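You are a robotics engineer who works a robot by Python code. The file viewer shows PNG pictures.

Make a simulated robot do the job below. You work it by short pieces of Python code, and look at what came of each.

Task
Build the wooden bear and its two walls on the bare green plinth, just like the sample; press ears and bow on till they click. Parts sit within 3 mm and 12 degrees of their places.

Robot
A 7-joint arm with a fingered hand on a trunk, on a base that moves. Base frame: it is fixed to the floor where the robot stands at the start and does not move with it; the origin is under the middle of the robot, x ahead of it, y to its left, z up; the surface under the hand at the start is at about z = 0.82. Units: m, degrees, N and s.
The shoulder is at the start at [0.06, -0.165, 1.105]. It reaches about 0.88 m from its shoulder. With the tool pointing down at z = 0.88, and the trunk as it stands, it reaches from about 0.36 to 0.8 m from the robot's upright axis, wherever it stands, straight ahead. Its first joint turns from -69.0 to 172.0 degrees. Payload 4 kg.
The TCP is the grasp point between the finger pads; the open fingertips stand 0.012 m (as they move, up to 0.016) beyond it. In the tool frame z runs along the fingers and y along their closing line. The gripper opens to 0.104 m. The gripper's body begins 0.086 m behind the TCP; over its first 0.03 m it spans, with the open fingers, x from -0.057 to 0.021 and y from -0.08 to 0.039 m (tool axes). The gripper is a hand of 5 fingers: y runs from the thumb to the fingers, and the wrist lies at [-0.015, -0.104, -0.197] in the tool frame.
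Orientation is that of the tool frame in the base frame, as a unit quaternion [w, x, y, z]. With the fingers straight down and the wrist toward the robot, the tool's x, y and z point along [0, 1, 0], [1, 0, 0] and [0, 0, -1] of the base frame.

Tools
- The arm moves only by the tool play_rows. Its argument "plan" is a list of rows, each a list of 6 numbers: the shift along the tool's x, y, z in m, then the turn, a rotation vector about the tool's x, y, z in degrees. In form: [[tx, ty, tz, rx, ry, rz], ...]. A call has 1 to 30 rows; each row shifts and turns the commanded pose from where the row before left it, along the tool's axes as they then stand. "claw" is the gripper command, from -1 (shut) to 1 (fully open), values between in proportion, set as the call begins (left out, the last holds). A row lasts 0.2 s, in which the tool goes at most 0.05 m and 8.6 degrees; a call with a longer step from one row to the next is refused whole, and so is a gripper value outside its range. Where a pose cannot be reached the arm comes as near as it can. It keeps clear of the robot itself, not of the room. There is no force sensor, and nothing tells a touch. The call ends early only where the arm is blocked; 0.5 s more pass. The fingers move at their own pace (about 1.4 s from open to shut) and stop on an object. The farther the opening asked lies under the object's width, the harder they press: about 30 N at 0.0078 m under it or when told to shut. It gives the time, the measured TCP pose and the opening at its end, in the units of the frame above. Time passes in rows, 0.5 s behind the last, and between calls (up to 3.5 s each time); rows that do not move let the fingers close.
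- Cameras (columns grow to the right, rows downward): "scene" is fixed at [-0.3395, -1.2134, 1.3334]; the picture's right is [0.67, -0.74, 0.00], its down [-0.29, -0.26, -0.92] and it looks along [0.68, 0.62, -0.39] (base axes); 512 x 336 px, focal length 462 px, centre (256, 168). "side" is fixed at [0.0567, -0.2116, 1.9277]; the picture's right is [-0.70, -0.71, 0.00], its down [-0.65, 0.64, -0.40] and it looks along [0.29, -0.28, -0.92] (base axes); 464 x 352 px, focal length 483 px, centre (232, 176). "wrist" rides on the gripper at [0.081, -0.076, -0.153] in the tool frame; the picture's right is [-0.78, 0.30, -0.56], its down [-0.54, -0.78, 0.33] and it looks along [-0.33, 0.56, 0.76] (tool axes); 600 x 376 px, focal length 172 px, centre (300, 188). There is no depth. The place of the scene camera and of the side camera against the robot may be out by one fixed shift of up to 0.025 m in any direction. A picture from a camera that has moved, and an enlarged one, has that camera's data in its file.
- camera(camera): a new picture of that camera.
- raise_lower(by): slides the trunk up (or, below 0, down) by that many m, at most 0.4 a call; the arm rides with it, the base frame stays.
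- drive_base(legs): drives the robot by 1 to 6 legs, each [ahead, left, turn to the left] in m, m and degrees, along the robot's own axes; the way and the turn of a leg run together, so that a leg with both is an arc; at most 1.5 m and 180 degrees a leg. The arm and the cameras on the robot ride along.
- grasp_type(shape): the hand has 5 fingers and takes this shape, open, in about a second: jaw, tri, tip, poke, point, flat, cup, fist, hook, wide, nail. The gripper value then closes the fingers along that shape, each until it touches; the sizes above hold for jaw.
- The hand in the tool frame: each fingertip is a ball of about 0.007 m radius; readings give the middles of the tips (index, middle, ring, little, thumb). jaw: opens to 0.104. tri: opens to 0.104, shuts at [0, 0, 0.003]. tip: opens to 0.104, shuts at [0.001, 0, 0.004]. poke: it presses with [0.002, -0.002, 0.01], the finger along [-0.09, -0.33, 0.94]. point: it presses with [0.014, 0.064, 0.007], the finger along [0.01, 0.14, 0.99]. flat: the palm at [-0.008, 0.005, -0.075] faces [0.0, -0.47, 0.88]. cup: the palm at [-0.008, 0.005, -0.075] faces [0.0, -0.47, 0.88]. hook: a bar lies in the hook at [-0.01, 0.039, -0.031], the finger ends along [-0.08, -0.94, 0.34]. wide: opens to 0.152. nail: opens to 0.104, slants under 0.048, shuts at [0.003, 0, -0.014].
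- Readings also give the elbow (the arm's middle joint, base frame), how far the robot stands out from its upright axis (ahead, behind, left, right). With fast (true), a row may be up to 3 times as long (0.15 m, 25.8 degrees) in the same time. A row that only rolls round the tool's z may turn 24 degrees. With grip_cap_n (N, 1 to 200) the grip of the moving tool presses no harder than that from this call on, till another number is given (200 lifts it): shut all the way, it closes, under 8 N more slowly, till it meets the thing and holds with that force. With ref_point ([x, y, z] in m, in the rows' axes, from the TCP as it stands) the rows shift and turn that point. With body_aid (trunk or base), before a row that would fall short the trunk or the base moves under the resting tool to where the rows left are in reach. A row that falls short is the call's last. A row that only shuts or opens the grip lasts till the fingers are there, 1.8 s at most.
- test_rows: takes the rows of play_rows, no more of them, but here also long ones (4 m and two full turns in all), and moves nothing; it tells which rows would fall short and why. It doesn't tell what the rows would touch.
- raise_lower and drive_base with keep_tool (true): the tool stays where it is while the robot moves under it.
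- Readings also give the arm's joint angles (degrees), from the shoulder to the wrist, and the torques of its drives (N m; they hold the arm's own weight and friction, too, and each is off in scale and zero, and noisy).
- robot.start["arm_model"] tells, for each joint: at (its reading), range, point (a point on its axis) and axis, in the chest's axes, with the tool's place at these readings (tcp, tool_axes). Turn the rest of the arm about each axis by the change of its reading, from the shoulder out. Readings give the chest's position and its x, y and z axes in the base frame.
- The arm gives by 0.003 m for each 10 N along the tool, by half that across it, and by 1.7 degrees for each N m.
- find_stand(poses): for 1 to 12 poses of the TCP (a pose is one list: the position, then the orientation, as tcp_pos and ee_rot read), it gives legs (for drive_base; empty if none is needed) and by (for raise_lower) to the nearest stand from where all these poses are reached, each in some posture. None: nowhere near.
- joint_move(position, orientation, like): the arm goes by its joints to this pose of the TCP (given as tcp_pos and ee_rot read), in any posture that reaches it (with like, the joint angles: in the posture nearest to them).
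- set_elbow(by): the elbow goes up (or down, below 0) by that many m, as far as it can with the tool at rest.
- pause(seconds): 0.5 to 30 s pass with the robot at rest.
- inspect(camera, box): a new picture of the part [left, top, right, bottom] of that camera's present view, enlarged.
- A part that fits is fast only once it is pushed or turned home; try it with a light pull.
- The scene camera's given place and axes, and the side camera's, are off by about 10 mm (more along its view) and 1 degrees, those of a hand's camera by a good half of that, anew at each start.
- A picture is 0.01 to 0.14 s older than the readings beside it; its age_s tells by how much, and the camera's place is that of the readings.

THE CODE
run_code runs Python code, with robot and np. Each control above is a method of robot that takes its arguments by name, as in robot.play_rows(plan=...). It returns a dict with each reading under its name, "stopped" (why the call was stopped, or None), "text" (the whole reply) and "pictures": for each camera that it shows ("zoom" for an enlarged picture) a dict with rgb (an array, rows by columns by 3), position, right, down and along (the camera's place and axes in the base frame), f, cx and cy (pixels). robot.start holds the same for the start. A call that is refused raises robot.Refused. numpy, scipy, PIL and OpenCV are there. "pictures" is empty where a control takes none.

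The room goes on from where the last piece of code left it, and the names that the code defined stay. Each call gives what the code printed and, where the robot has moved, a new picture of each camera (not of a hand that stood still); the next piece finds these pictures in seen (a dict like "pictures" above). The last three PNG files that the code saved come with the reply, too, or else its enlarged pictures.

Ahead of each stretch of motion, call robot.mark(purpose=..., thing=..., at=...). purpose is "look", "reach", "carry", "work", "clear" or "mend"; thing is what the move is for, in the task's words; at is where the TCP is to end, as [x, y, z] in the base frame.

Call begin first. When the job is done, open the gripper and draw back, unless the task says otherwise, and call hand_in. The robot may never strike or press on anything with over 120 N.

Request:
begin()

```text
The code runs in /workdir/runs/start0.
t: 0.0
tcp_pos: [0.2965, -0.4138, 1.1332]
ee_rot: [-0.001, 0.707, 0.707, 0.0]
width: 0.1035
shape: jaw
fingertips: [[0.0056, 0.0584, 0.0031], [-0.0109, 0.0586, 0.0047], [-0.0285, 0.0588, -0.0003], [-0.0433, 0.0566, -0.0186], [-0.0003, -0.0595, 0.0026]]
joint angles: [-15.3, 78.0, 77.7, 119.5, 95.8, -115.1, 19.5]
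joint torques: [4.19, 16.49, 4.9, -1.1, -0.19, 0.74, -0.11]
elbow: [0.0504, -0.501, 1.0564]
trunk travel left (down, up): [-0.6, 0.31]
robot x, y, heading: [0.0025, 0.0022, 0.3]
stands out: [0.372, 0.24, 0.24, 0.568]
chest position: [0.0015, -0.0043, 1.1052]
chest axes: [[1.0, 0.0, -0.0006], [0.0, 1.0, 0.0041], [0.0006, -0.0041, 1.0]]
at 0 s; pictures: scene, wrist, side
```

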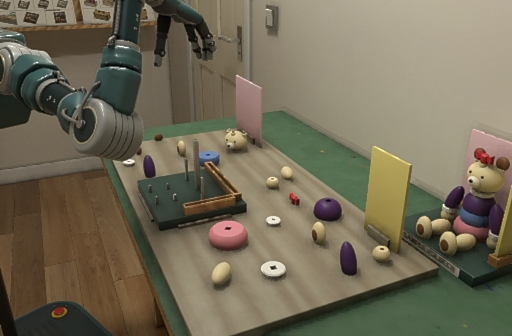

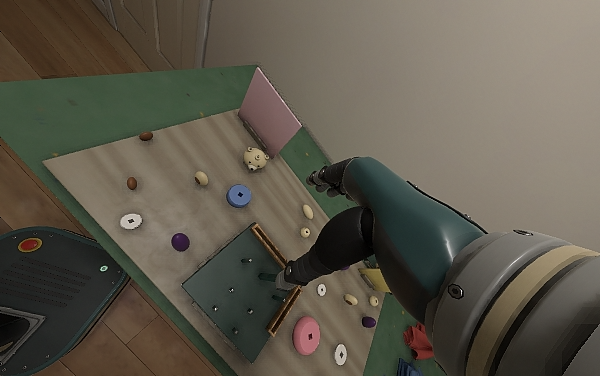

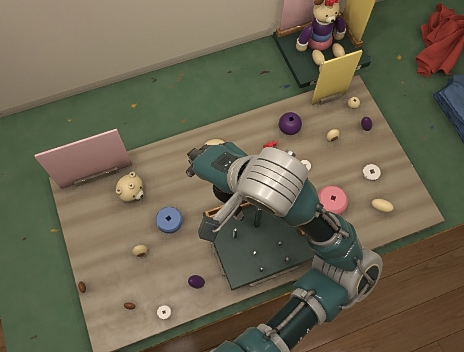

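```python
import json
from PIL import Image
print({k:(v if k not in('pictures',) else None) for k,v in robot.start.items()})
for k,p in robot.start['pictures'].items():
    print(k,{a:b for a,b in p.items() if a!='rgb'})
def save(p,name):
    Image.fromarray(p['rgb']).save(name)
r=robot.inspect(camera='scene',box=[400,120,512,290]); z=r['pictures']['zoom']; print(z['rgb'].shape,{a:b for a,b in z.items() if a!='rgb'}); save(z,'a.png')
r=robot.inspect(camera='side',box=[270,0,380,100]); z=r['pictures']['zoom']; save(z,'b.png'); print(z['rgb'].shape)
r=robot.inspect(camera='scene',box=[120,120,270,240]); z=r['pictures']['zoom']; save(z,'c.png'); print(z['rgb'].shape)
```

```text
{'stopped': None, 'text': 't: 0.0\ntcp_pos: [0.2965, -0.4138, 1.1332]\nee_rot: [-0.001, 0.707, 0.707, 0.0]\nwidth: 0.1035\nshape: jaw\nfingertips: [[0.0056, 0.0584, 0.0031], [-0.0109, 0.0586, 0.0047], [-0.0285, 0.0588, -0.0003], [-0.0433, 0.0566, -0.0186], [-0.0003, -0.0595, 0.0026]]\njoint angles: [-15.3, 78.0, 77.7, 119.5, 95.8, -115.1, 19.5]\njoint torques: [4.19, 16.49, 4.9, -1.1, -0.19, 0.74, -0.11]\nelbow: [0.0504, -0.501, 1.0564]\ntrunk travel left (down, up): [-0.6, 0.31]\nrobot x, y, heading: [0.0025, 0.0022, 0.3]\nstands out: [0.372, 0.24, 0.24, 0.568]\nchest position: [0.0015, -0.0043, 1.1052]\nchest axes: [[1.0, 0.0, -0.0006], [0.0, 1.0, 0.0041], [0.0006, -0.0041, 1.0]]', 't': 0.0, 'tcp_pos': [0.2965, -0.4138, 1.1332], 'ee_rot': [-0.001, 0.707, 0.707, 0.0], 'width': 0.1035, 'shape': 'jaw', 'fingertips': [[0.0056, 0.0584, 0.0031], [-0.0109, 0.0586, 0.0047], [-0.0285, 0.0588, -0.0003], [-0.0433, 0.0566, -0.0186], [-0.0003, -0.0595, 0.0026]], 'joint angles': [-15.3, 78.0, 77.7, 119.5, 95.8, -115.1, 19.5], 'joint torques': [4.19, 16.49, 4.9, -1.1, -0.19, 0.74, -0.11], 'elbow': [0.0504, -0.501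, 1.0564], 'trunk travel left (down, up)': [-0.6, 0.31], 'robot x, y, heading': [0.0025, 0.0022, 0.3], 'stands out': [0.372, 0.24, 0.24, 0.568], 'chest position': [0.0015, -0.0043, 1.1052], 'chest axes': [[1.0, 0.0, -0.0006], [0.0, 1.0, 0.0041], [0.0006, -0.0041, 1.0]], 'pictures': None, 'arm_model': {'at': [-15.32, 77.97, 77.67, 119.48, 95.79, -115.13, 19.46], 'range': [[-66.0, 170.0], [-23.0, 147.0], [-147.0, 147.0], [2.0, 144.0], [-164.0, 164.0], [-115.0, 115.0], [-172.0, 172.0]], 'point': [[0.0593, -0.0905, 0.0003], [0.0593, -0.1605, 0.0006], [0.0537, -0.2604, -0.0195], [0.0498, -0.4973, -0.0491], [0.097, -0.4848, 0.0432], [0.1896, -0.4179, 0.2283], [0.2227, -0.4182, 0.1844]], 'axis': [[0.0, -1.0, 0.0041], [-0.9646, 0.0011, 0.2637], [-0.055, -0.9789, -0.197], [-0.8872, -0.0426, 0.4593], [0.4258, 0.3076, 0.851], [0.2661, -0.9414, 0.2072], [0.6022, -0.0054, -0.7983]], 'slides': [False, False, False, False, False, False, False], 'tcp': [0.2941, -0.4043, 0.031], 'tool_axes': [[-0.0001, 1.0, -0.0069], [1.0, 0.0001, 0.0005], [0.0005, -0.0069, -1.0]]}}
scene {'position': array([-0.3395, -1.2134,  1.3334]), 'right': array([ 0.6694, -0.7429,  0.    ]), 'down': array([-0.2898, -0.2611, -0.9208]), 'along': array([ 0.684 ,  0.6164, -0.39  ]), 'f': 461.6, 'cx': 256.0, 'cy': 168.0, 'age_s': 0.079}
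wrist {'position': array([ 0.2194, -0.3328,  1.2852]), 'right': array([ 0.2956, -0.7773,  0.5554]), 'down': array([-0.7776, -0.5335, -0.3327]), 'along': array([ 0.5549, -0.3335, -0.7621]), 'f': 171.5, 'cx': 300.0, 'cy': 188.0, 'age_s': 0.027}
side {'position': array([ 0.0567, -0.2116,  1.9277]), 'right': array([-0.6996, -0.7145,  0.    ]), 'down': array([-0.6546,  0.6409, -0.4009]), 'along': array([ 0.2865, -0.2805, -0.9161]), 'f': 482.6, 'cx': 232.0, 'cy': 176.0, 'age_s': 0.062}
(336, 512, 3) {'position': array([-0.3395, -1.2134,  1.3334]), 'right': array([ 0.6694, -0.7429,  0.    ]), 'down': array([-0.2898, -0.2611, -0.9208]), 'along': array([ 0.684 ,  0.6164, -0.39  ]), 'f': 912.3, 'cx': 6.0, 'cy': 94.9, 'age_s': 0.079}
(352, 464, 3)
(336, 512, 3)
at 0 s; pictures: a.png, b.png, c.png
```

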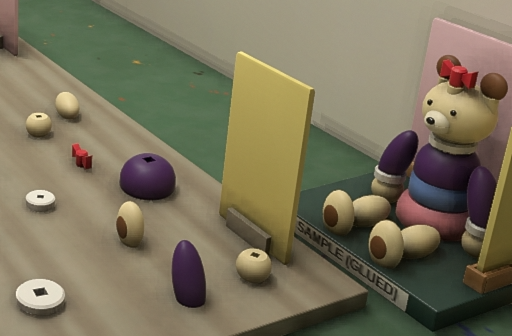

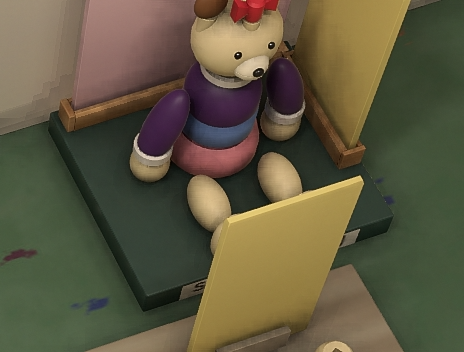

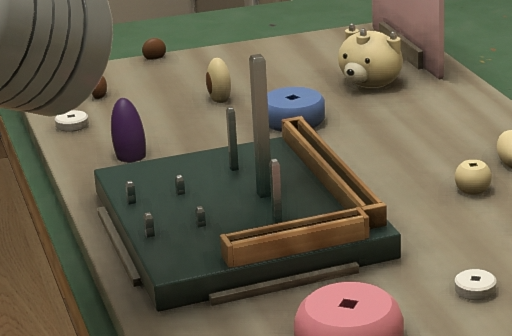

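```python
def zoom(cam,box,name=None,scale=1):
    r=robot.inspect(camera=cam,box=list(map(float,box))); z=r['pictures']['zoom']
    if name:
        im=Image.fromarray(z['rgb'])
        if scale!=1: im=im.resize((int(im.width*scale),int(im.height*scale)),Image.LANCZOS)
        im.save(name)
    return z
z1=zoom('scene',[426,140,512,200],'a.png',2)
z2=zoom('scene',[410,190,512,262],'b.png',2)
z3=zoom('side',[285,0,362,58],'c.png',2)
```

```text
at 0 s; pictures: a.png, b.png, c.png
```

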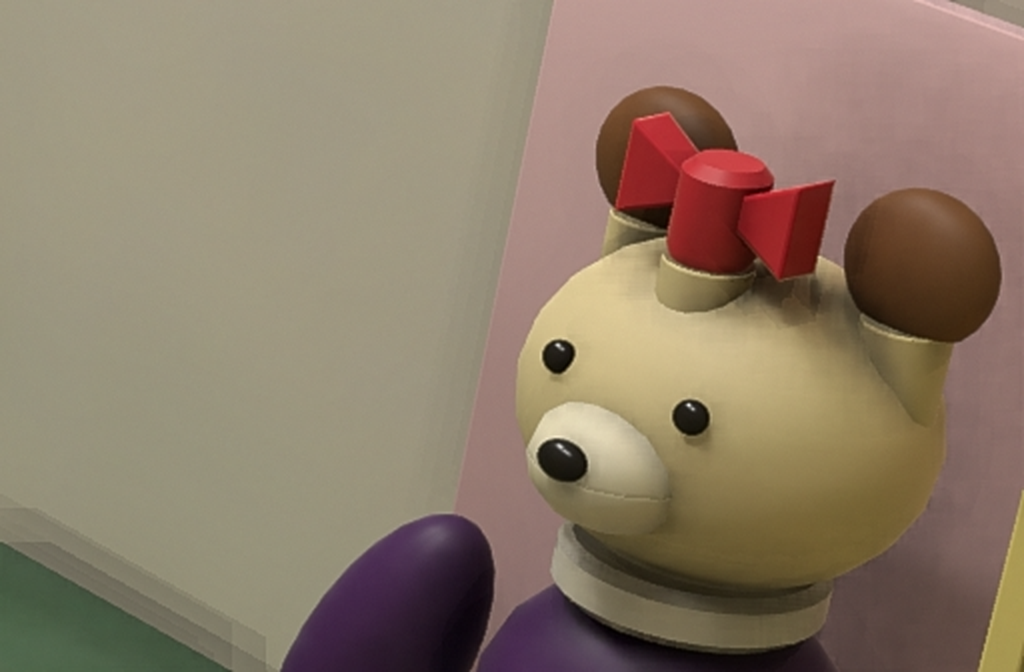

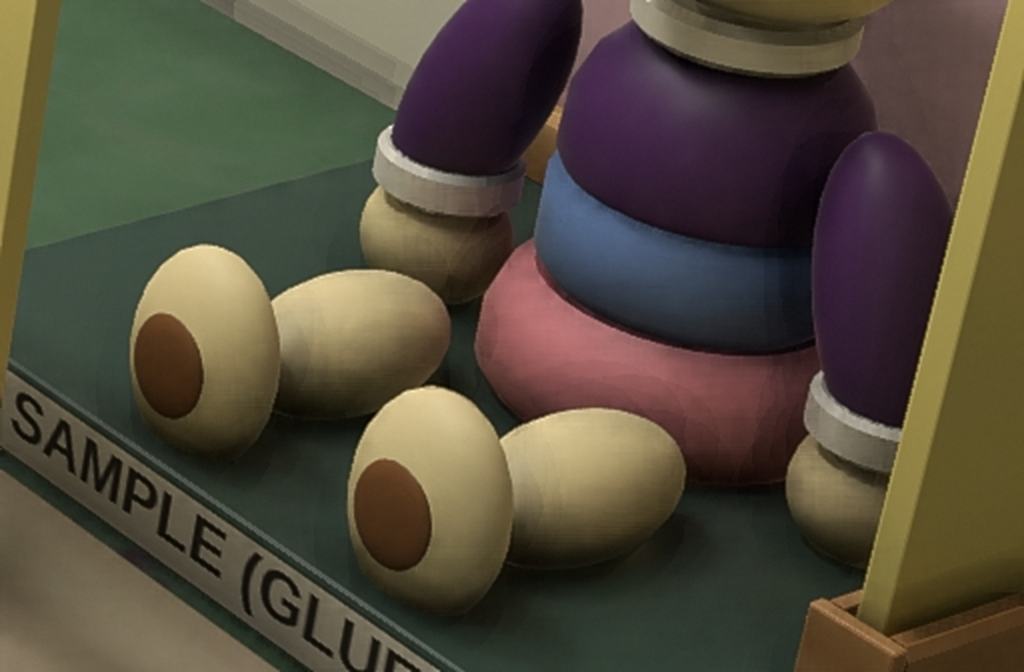

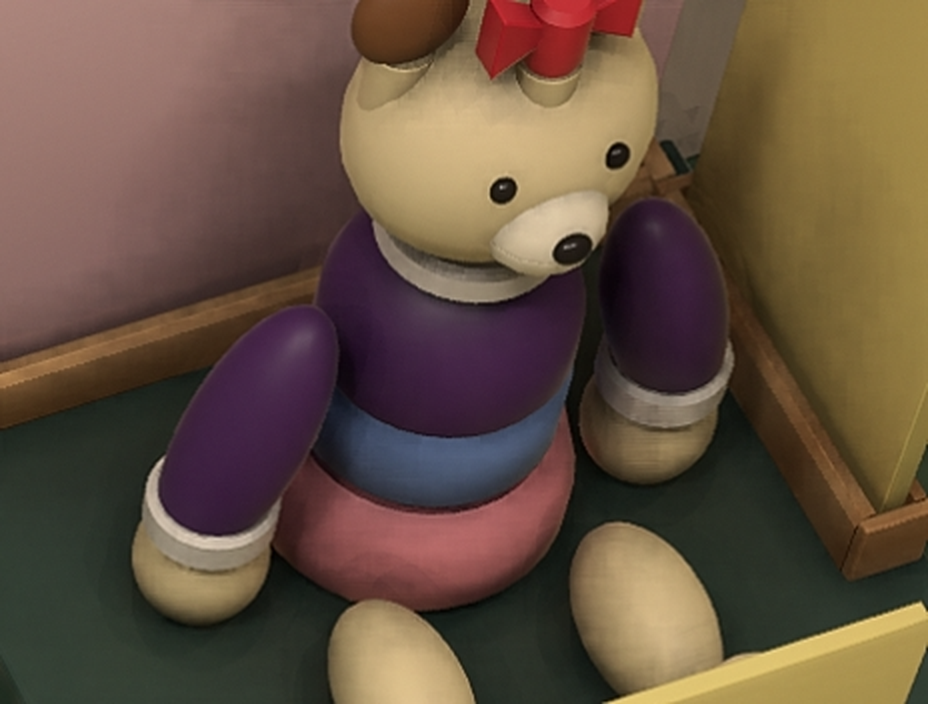

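```python
z1=zoom('scene',[132,135,252,230],'a.png',2)
z2=zoom('side',[195,195,325,295],'b.png',2)
z3=zoom('wrist',[175,215,325,370],'c.png',2)
```

```text
at 0 s; pictures: a.png, b.png, c.png
```

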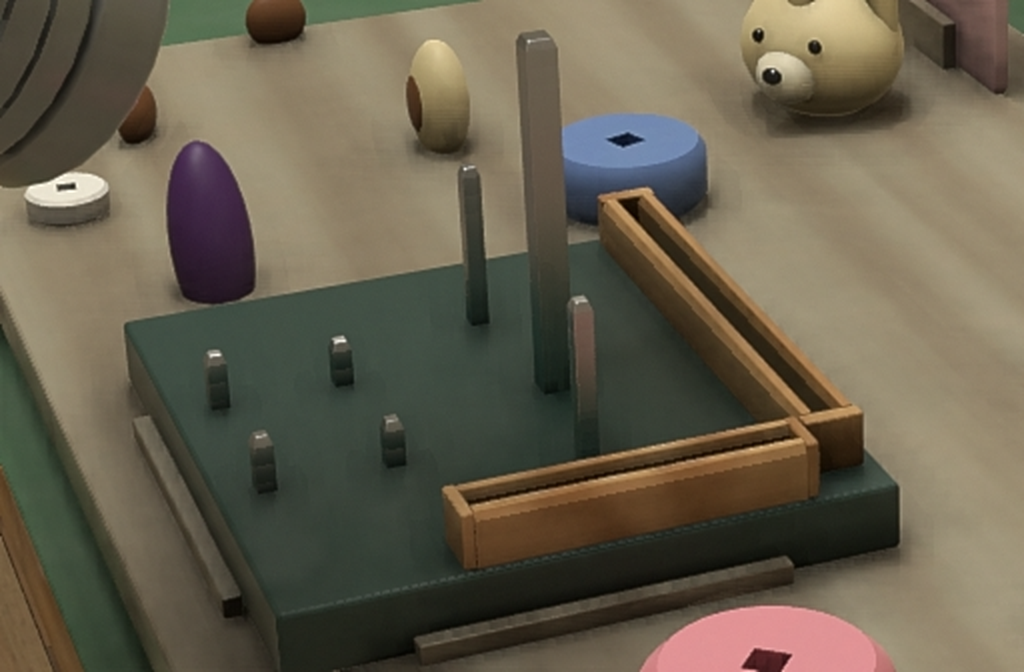

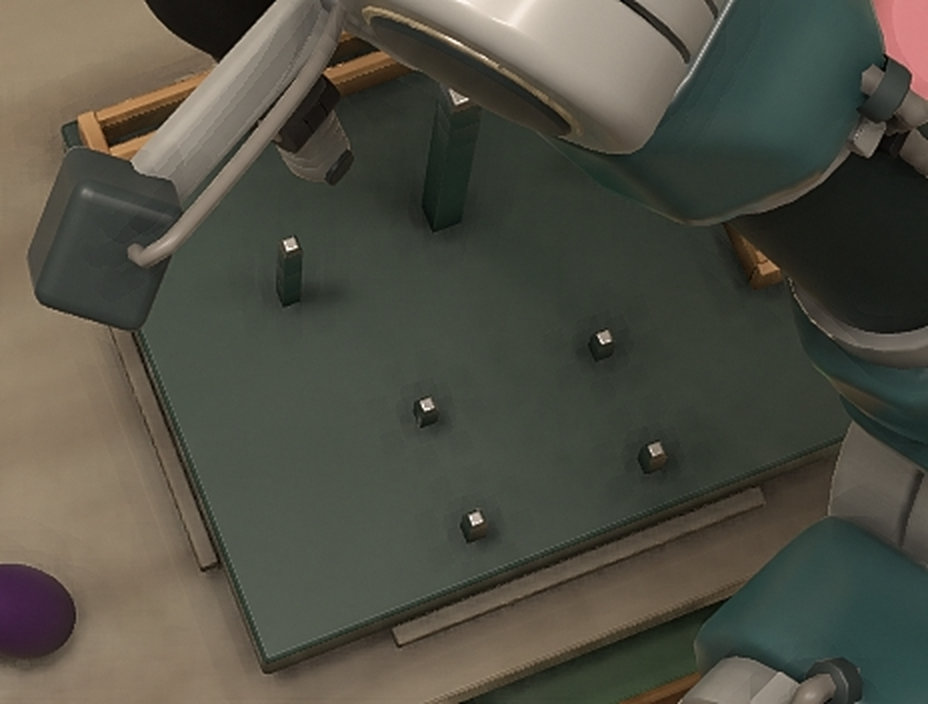

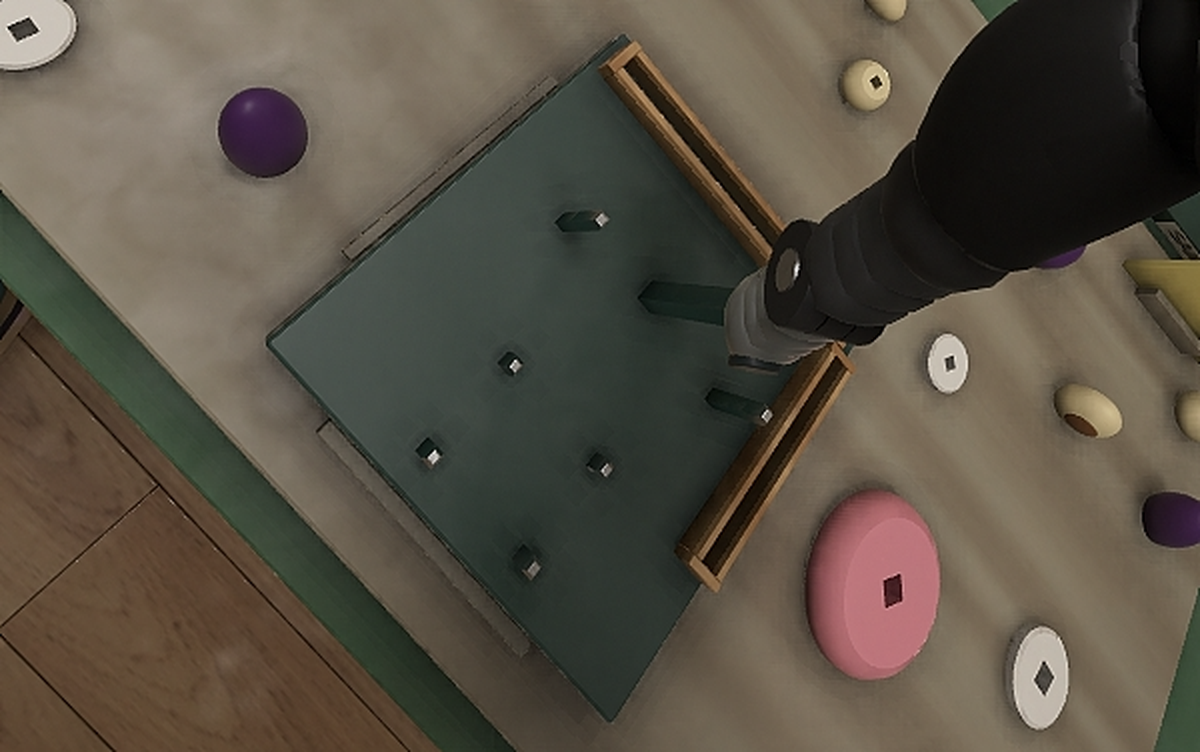

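```python
z1=zoom('side',[30,120,220,264],'a.png',2)
z2=zoom('side',[60,230,220,351],'b.png',2)
z3=zoom('side',[245,80,425,230],'c.png',2)
```

```text
at 0 s; pictures: a.png, b.png, c.png
```

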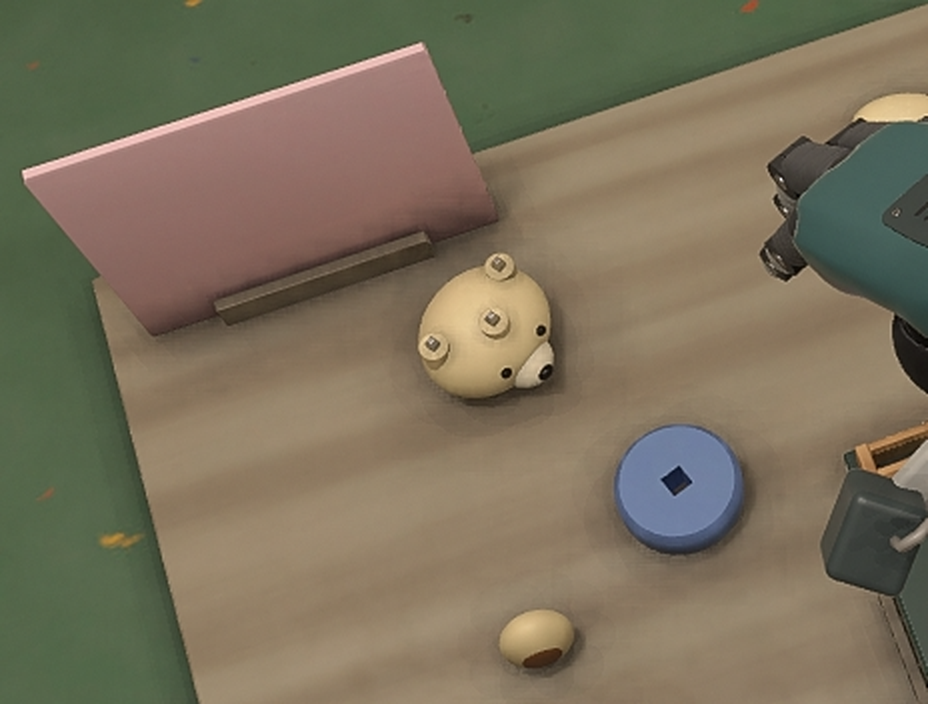

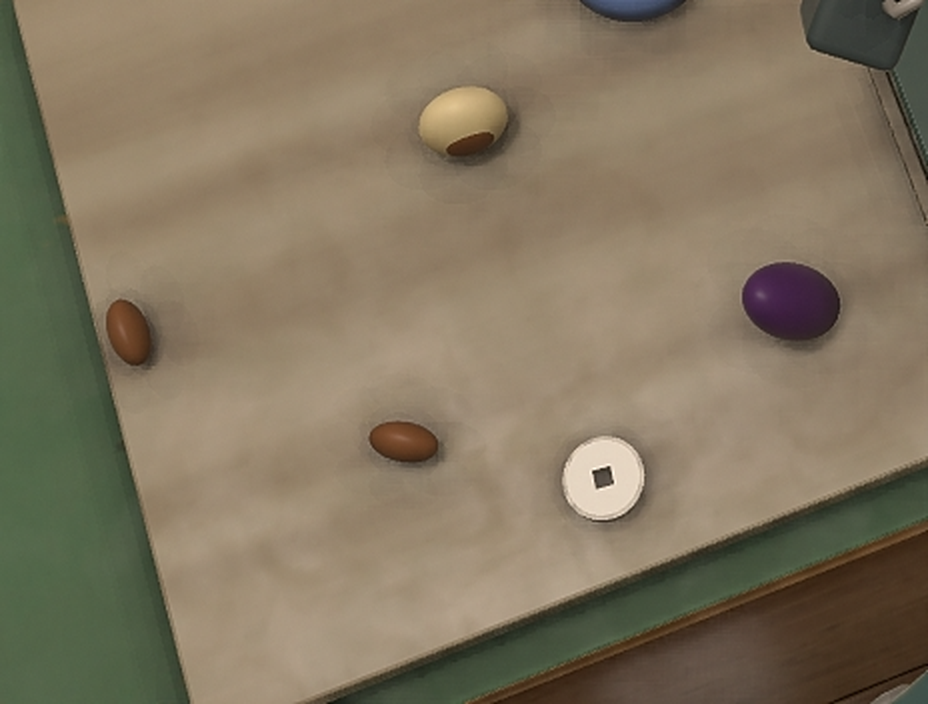

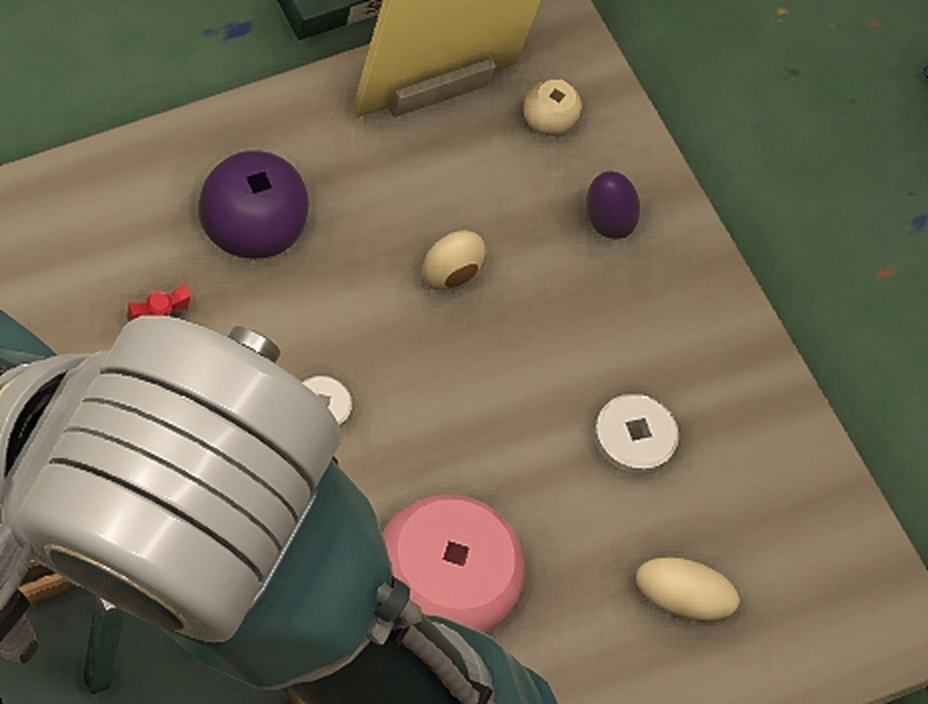

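```python
import time, cv2, os, pickle
from scipy.spatial.transform import Rotation as Rot
SZ={'scene':(512,336),'side':(464,352),'wrist':(600,376)}
F0={k:robot.start['pictures'][k]['f'] for k in SZ}
def ray(p,u,v):
    d=p['along']+p['right']*(u-p['cx'])/p['f']+p['down']*(v-p['cy'])/p['f']
    return d/np.linalg.norm(d)
def onz(p,u,v,z):
    d=ray(p,u,v); return p['position']+d*(z-p['position'][2])/d[2]
def proj(p,X):
    X=np.asarray(X,float)-p['position']
    w=X@p['along']
    return np.stack([p['cx']+p['f']*(X@p['right'])/w,p['cy']+p['f']*(X@p['down'])/w],-1)
t=time.time()
z=zoom('side',[232,176,232+464/6,176+352/6]); print(time.time()-t,{a:b for a,b in z.items() if a!='rgb'})
z=zoom('side',[232,176,232+464/8,176+352/8]); print(time.time()-t,{a:b for a,b in z.items() if a!='rgb'})
z=zoom('wrist',[300,188,400,188+376/6]); print(time.time()-t,{a:b for a,b in z.items() if a!='rgb'})
S=robot.start['pictures']
for n,(u,v) in dict(pink=(333,198),blue=(169,218),dome=(291,120),collar=(372,172),head=(129,186),cuffL=(164,312),armL=(196,282),footL=(140,251),ear1=(82,287),ear2=(129,306),leg1=(382,205),armR=(367,123),pawR=(354,102),footR=(333,135),bow=(270,146),cuffR=(307,165),pinkwall=(100,178),ywall=(335,98),plinth=(255,250)).items():
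    P=onz(S['side'],u,v,0.835); print(n,P.round(3), np.hypot(*P[:2]).round(3), np.hypot(P[0]-.06,P[1]+.165).round(3))
print(os.cpu_count())
```

```text
0.6476554870605469 {'position': array([ 0.0567, -0.2116,  1.9277]), 'right': array([-0.6996, -0.7145,  0.    ]), 'down': array([-0.6546,  0.6409, -0.4009]), 'along': array([ 0.2865, -0.2805, -0.9161]), 'f': 2893.7, 'cx': 0.2, 'cy': 0.0, 'age_s': 0.062}
1.0689003467559814 {'position': array([ 0.0567, -0.2116,  1.9277]), 'right': array([-0.6996, -0.7145,  0.    ]), 'down': array([-0.6546,  0.6409, -0.4009]), 'along': array([ 0.2865, -0.2805, -0.9161]), 'f': 3860.5, 'cx': 0.0, 'cy': 0.0, 'age_s': 0.062}
1.5877628326416016 {'position': array([ 0.2194, -0.3328,  1.2852]), 'right': array([ 0.2956, -0.7773,  0.5554]), 'down': array([-0.7776, -0.5335, -0.3327]), 'along': array([ 0.5549, -0.3335, -0.7621]), 'f': 1028.6, 'cx': 0.2, 'cy': -0.0, 'age_s': 0.027}
pink [ 0.186 -0.68   0.835] 0.705 0.53
blue [ 0.425 -0.363  0.835] 0.559 0.415
dome [ 0.405 -0.767  0.835] 0.867 0.694
collar [ 0.163 -0.802  0.835] 0.818 0.645
head [ 0.556 -0.347  0.835] 0.655 0.528
cuffL [ 0.27  -0.211  0.835] 0.342 0.215
armL [ 0.269 -0.306  0.835] 0.407 0.252
footL [ 0.412 -0.262  0.835] 0.488 0.365
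ear1 [ 0.44  -0.115  0.835] 0.454 0.383
ear2 [ 0.334 -0.164  0.835] 0.372 0.274
leg1 [ 0.091 -0.751  0.835] 0.756 0.587
armR [ 0.261 -0.902  0.835] 0.939 0.764
pawR [ 0.325 -0.927  0.835] 0.982 0.807
footR [ 0.299 -0.812  0.835] 0.865 0.69
bow [ 0.39  -0.673  0.835] 0.778 0.606
cuffR [ 0.289 -0.701  0.835] 0.758 0.583
pinkwall [ 0.622 -0.31   0.835] 0.695 0.581
ywall [ 0.369 -0.9    0.835] 0.973 0.797
plinth [ 0.227 -0.453  0.835] 0.507 0.333
2
at 0 s; pictures: 014_zoom.png, 015_zoom.png, 016_zoom.png
```

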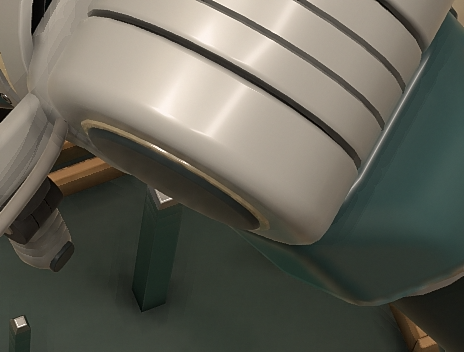

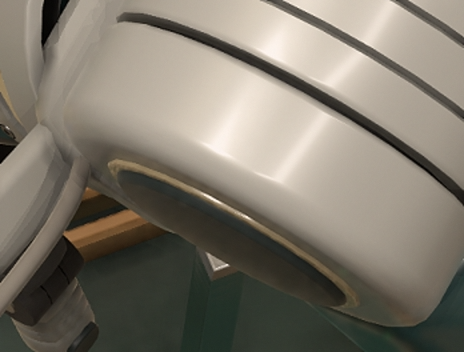

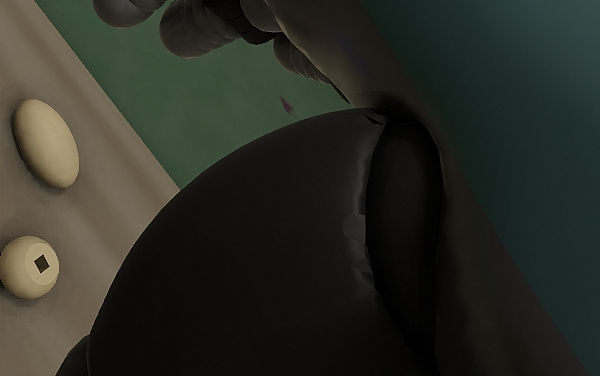

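```python
def mosaic(cam,box=None,k=6):
    W,H=SZ[cam]
    if box is None: box=[0,0,W,H]
    l,t,r_,b=[int(np.floor(box[0])),int(np.floor(box[1])),int(np.ceil(box[2])),int(np.ceil(box[3]))]
    l=max(l,0);t=max(t,0);r_=min(r_,W);b=min(b,H)
    tw,th=W/k,H/k
    nx=max(1,int(np.ceil((r_-l-tw)/(tw-2)))+1); ny=max(1,int(np.ceil((b-t-th)/(th-2)))+1)
    xs=np.linspace(l,max(l,r_-tw),nx) if nx>1 else [np.clip((l+r_-tw)/2,0,W-tw)]
    ys=np.linspace(t,max(t,b-th),ny) if ny>1 else [np.clip((t+b-th)/2,0,H-th)]
    f=F0[cam]*k; cx=(W/2-l)*k; cy=(H/2-t)*k
    OW,OH=(r_-l)*k,(b-t)*k
    acc=np.zeros((OH,OW,3),np.float32); ws=np.zeros((OH,OW),np.float32)
    wt=np.minimum(np.minimum(np.arange(H)+1,H-np.arange(H))[:,None],np.minimum(np.arange(W)+1,W-np.arange(W))[None,:]).clip(0,8).astype(np.float32)**2
    for y in ys:
        for x in xs:
            z=robot.inspect(camera=cam,box=[float(x),float(y),float(min(x+tw,W)),float(min(y+th,H))])['pictures']['zoom']
            s=f/z['f']
            M=np.array([[s,0,cx-s*z['cx']+0.5*s-0.5],[0,s,cy-s*z['cy']+0.5*s-0.5]])
            w=cv2.warpAffine(wt,M,(OW,OH),flags=cv2.INTER_LINEAR)
            im=cv2.warpAffine(z['rgb'].astype(np.float32),M,(OW,OH),flags=cv2.INTER_CUBIC,borderMode=cv2.BORDER_REPLICATE)
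            acc+=im*w[...,None]; ws+=w
    out=dict(z); out.update(rgb=(acc/np.maximum(ws,1e-6)[...,None]).clip(0,255).astype(np.uint8),f=f,cx=cx,cy=cy,cam=cam)
    return out
M0={}
M0['scene']=mosaic('scene',[90,60,512,336])
M0['side']=mosaic('side')
M0['wrist']=mosaic('wrist',[30,55,440,376])
for k in M0: print(k,M0[k]['rgb'].shape); Image.fromarray(M0[k]['rgb']).resize((M0[k]['rgb'].shape[1]//2,M0[k]['rgb'].shape[0]//2),Image.LANCZOS).save('m_%s.png'%k)
pickle.dump(M0,open('M0.pkl','wb'))
```

```text
scene (1656, 2532, 3)
side (2112, 2784, 3)
wrist (1926, 2460, 3)
at 0 s; pictures: m_scene.png, m_side.png, m_wrist.png
```

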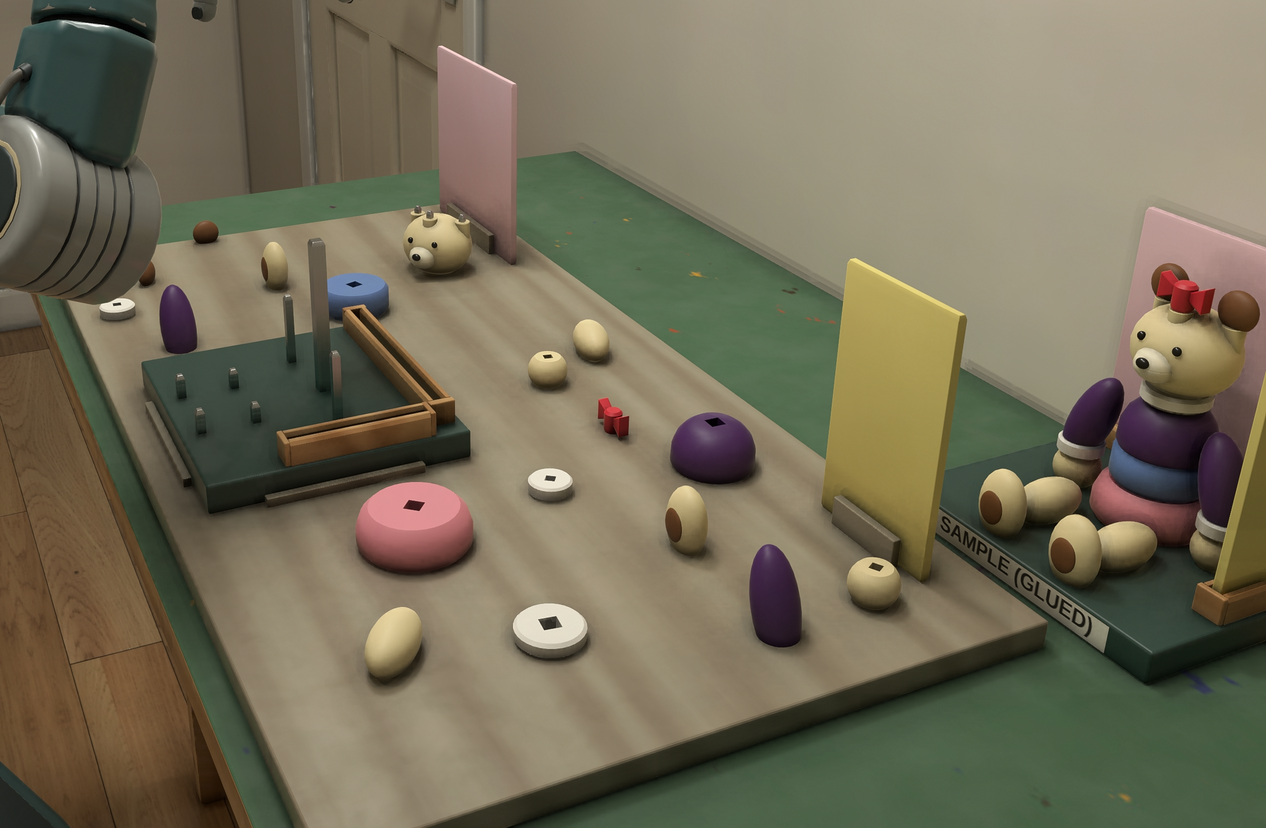

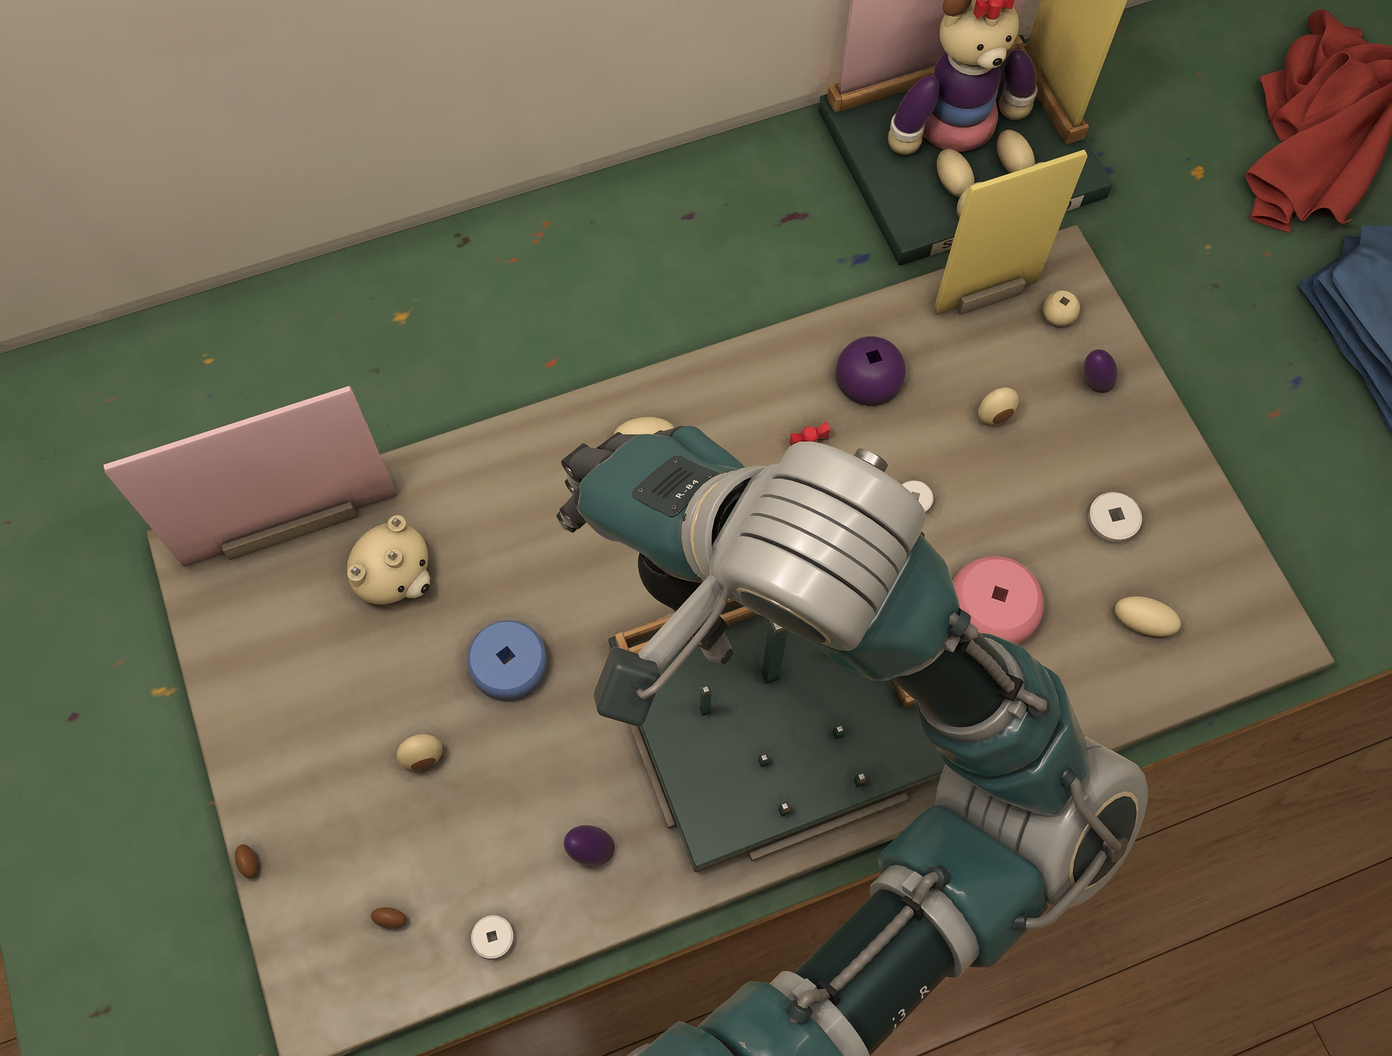

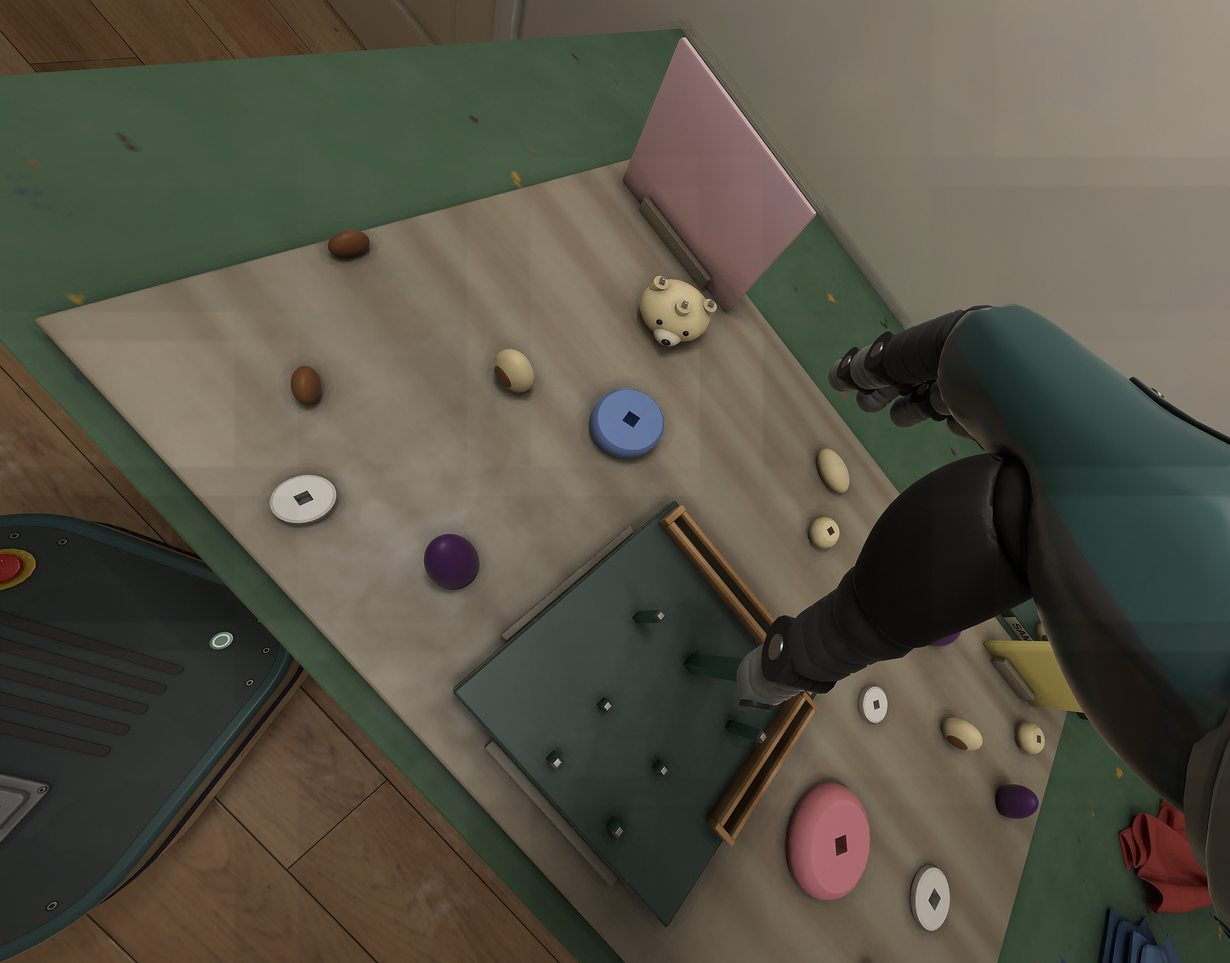

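```python
from PIL import ImageDraw
from scipy.optimize import least_squares
from scipy import ndimage as ndi
def sheet(items,name,R=40,s=4,cols=5,gain=1.0,grid=True):
    # items: (pic,u,v,label,pts)
    tiles=[]
    for it in items:
        p,u,v,lab=it[:4]; pts=it[4] if len(it)>4 else None
        u0,v0=int(round(u))-R,int(round(v))-R
        im=Image.fromarray((p['rgb']*gain).clip(0,255).astype(np.uint8) if gain!=1 else p['rgb']).crop((u0,v0,u0+2*R,v0+2*R)).resize((int(2*R*s),int(2*R*s)),Image.BICUBIC)
        d=ImageDraw.Draw(im)
        if grid:
            st=10 if R<=50 else (20 if R<=120 else 50)
            for x in range((u0//st+1)*st,u0+2*R,st):
                d.line([((x-u0)*s,0),((x-u0)*s,6)],fill=(255,255,0))
                if x%(2*st)==0: d.text(((x-u0)*s-10,7),str(x),fill=(255,255,0))
            for y in range((v0//st+1)*st,v0+2*R,st):
                d.line([(0,(y-v0)*s),(6,(y-v0)*s)],fill=(255,255,0))
                if y%(2*st)==0: d.text((8,(y-v0)*s-5),str(y),fill=(255,255,0))
        d.text((4,2*R*s-14),lab,fill=(0,255,255))
        if pts is not None:
            for q in np.atleast_2d(pts):
                x,y=(q[0]-u0)*s,(q[1]-v0)*s
                if len(np.atleast_2d(pts))>16: d.point((x,y),fill=(0,255,0)); d.point((x+1,y),fill=(0,255,0))
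                else: d.line([(x-3,y),(x+3,y)],fill=(0,255,0)); d.line([(x,y-3),(x,y+3)],fill=(0,255,0))
        tiles.append(im)
    w=tiles[0].width; rows=(len(tiles)+cols-1)//cols
    out=Image.new('RGB',(w*min(cols,len(tiles)),w*rows))
    for i,t in enumerate(tiles): out.paste(t,((i%cols)*w,(i//cols)*w))
    out.save(name)
def samp(g,pts):
    return ndi.map_coordinates(g,[pts[...,1]-0.5,pts[...,0]-0.5],order=1,mode='nearest')
def quad(p,u,v,R=28,frac=0.72):
    u0,v0=int(u)-R,int(v)-R
    g=p['rgb'][v0:v0+2*R,u0:u0+2*R].astype(float).sum(2)/3
    lo=np.percentile(g[R-3:R+3,R-3:R+3],50)
    best=None
    # surround level from ring just outside a first mask
    hi=np.percentile(g[R//3:-R//3,R//3:-R//3],75)
    for it in range(2):
        m=g<lo+(hi-lo)*(0.6 if it==0 else frac)
        lab,n=ndi.label(ndi.binary_opening(m)); m=lab==lab[R,R]
        ring=ndi.binary_dilation(m,iterations=4)&~ndi.binary_dilation(m,iterations=2)
        hi=np.median(g[ring])
    cnt=max(cv2.findContours(m.astype(np.uint8),cv2.RETR_EXTERNAL,cv2.CHAIN_APPROX_NONE)[0],key=len)
    hull=cv2.convexHull(cnt)[:,0].astype(float)+0.5
    import itertools
    if len(hull)>22: hull=hull[np.linspace(0,len(hull)-1,22).astype(int)]
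    Q=max((hull[list(c)] for c in itertools.combinations(range(len(hull)),4)),key=lambda q:cv2.contourArea(q.astype(np.float32)))
    for it in range(3):
        L=[]; c=Q.mean(0)
        for i in range(4):
            a,b=Q[i],Q[(i+1)%4]; n=np.array([(b-a)[1],-(b-a)[0]]); n/=np.linalg.norm(n)
            if n@(a-c)<0:n=-n
            E=[]
            for t in np.linspace(.2,.8,11):
                s=np.linspace(-2.5,3,56); P=a+(b-a)*t+s[:,None]*n
                y=ndi.gaussian_filter1d(samp(g,P),5,order=1,mode='nearest').clip(0); y=np.maximum(y-0.5*y.max(),0)
                E.append(a+(b-a)*t+n*(y@s)/max(y.sum(),1e-9))
            E=np.array(E); m_=E.mean(0); d=np.linalg.svd(E-m_)[2][0]; nn=np.array([d[1],-d[0]]); L.append([*nn,-nn@m_])
        Q=np.array([np.cross(L[i-1],L[i]) for i in range(4)]); Q=Q[:,:2]/Q[:,2:]
    return Q+[u0,v0]
def qc(Q):
    h=lambda a:np.r_[a,1]; x=np.cross(np.cross(h(Q[0]),h(Q[2])),np.cross(h(Q[1]),h(Q[3]))); return x[:2]/x[2]
H0={'scene':dict(pink=(414,505),blue=(354,284),dome=(714,422),collar=(550,623),cuffL=(116,304),cuffR=(550,478),pawR=(877,567),pawL=(547,356)),
'side':dict(pink=(1000,594),blue=(505,655),dome=(874,356),collar=(1117,514),cuffL=(491,936),pawR=(1064,301)),
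'wrist':dict(pink=(841,845),blue=(631,419),collar=(934,899),cuffL=(303,497),cuffR=(876,705),pawR=(1039,739),pawL=(830,531))}
HQ={};items=[]
for c in H0:
    for n,(u,v) in H0[c].items():
        try:
            Q=quad(M0[c],2*u,2*v,R=32 if n in('pink','blue','dome','collar') else 22); HQ[c,n]=Q; items.append((M0[c],2*u,2*v,c+n,Q))
        except Exception as e: print(c,n,e); items.append((M0[c],2*u,2*v,c+n))
sheet(items,'a.png',R=32,s=3,cols=7)
```

```text
at 0 s; pictures: a.png
```

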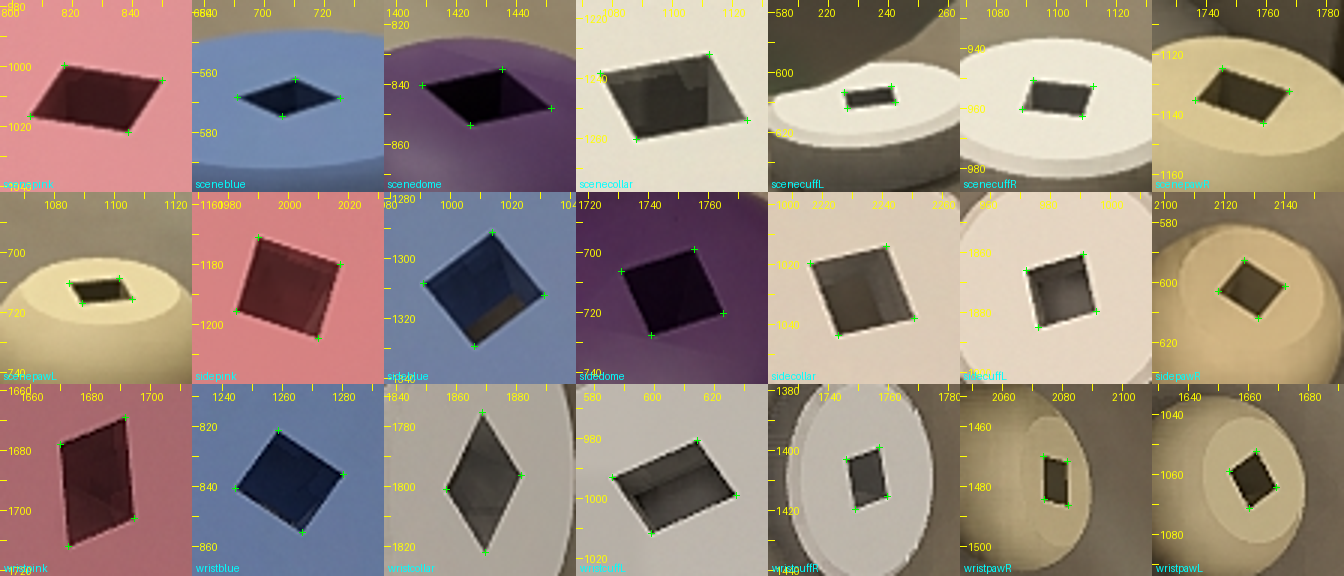

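```python
P0={'scene':dict(pFL=(180,375),pFR=(199,411),pLL=(233,370),pLR=(254,403),pAL=(288,296),pAR=(336,353),pC=(316,240)),
'side':dict(pFL=(784,807),pFR=(862,778),pLL=(764,759),pLR=(840,730),pAL=(706,690),pC=(778,627)),
'wrist':dict(pFL=(556,763),pFR=(619,831),pLL=(606,706),pLR=(663,770),pAL=(660,615),pAR=(763,736))}
items=[(M0[c],2*u,2*v,c+n) for c in P0 for n,(u,v) in P0[c].items()]
sheet(items,'a.png',R=22,s=6,cols=5)
C0={'scene':dict(pw1=(440,46),pw2=(517,83),yw1=(850,260),yw2=(964,316),plFL=(142,361),plFR=(208,489),brd=(1046,622),eyeL=(411,240),eyeR=(434,245)),
'side':dict(pw1=(106,467),pw2=(350,389),yw1=(973,184),yw2=(1085,153),plFL=(696,866),brd=(1078,226),brd2=(1333,663),eyeL=(401,589),eyeR=(422,563)),
'wrist':dict(pw1=(684,39),pw2=(815,213),plFL=(455,690),plFR=(667,923),brd0=(37,319),eyeL=(659,322),eyeR=(685,333))}
items=[(M0[c],2*u,2*v,c+n) for c in C0 for n,(u,v) in C0[c].items()]
sheet(items,'b.png',R=22,s=6,cols=5)
```

```text
at 0 s; pictures: a.png, b.png
```

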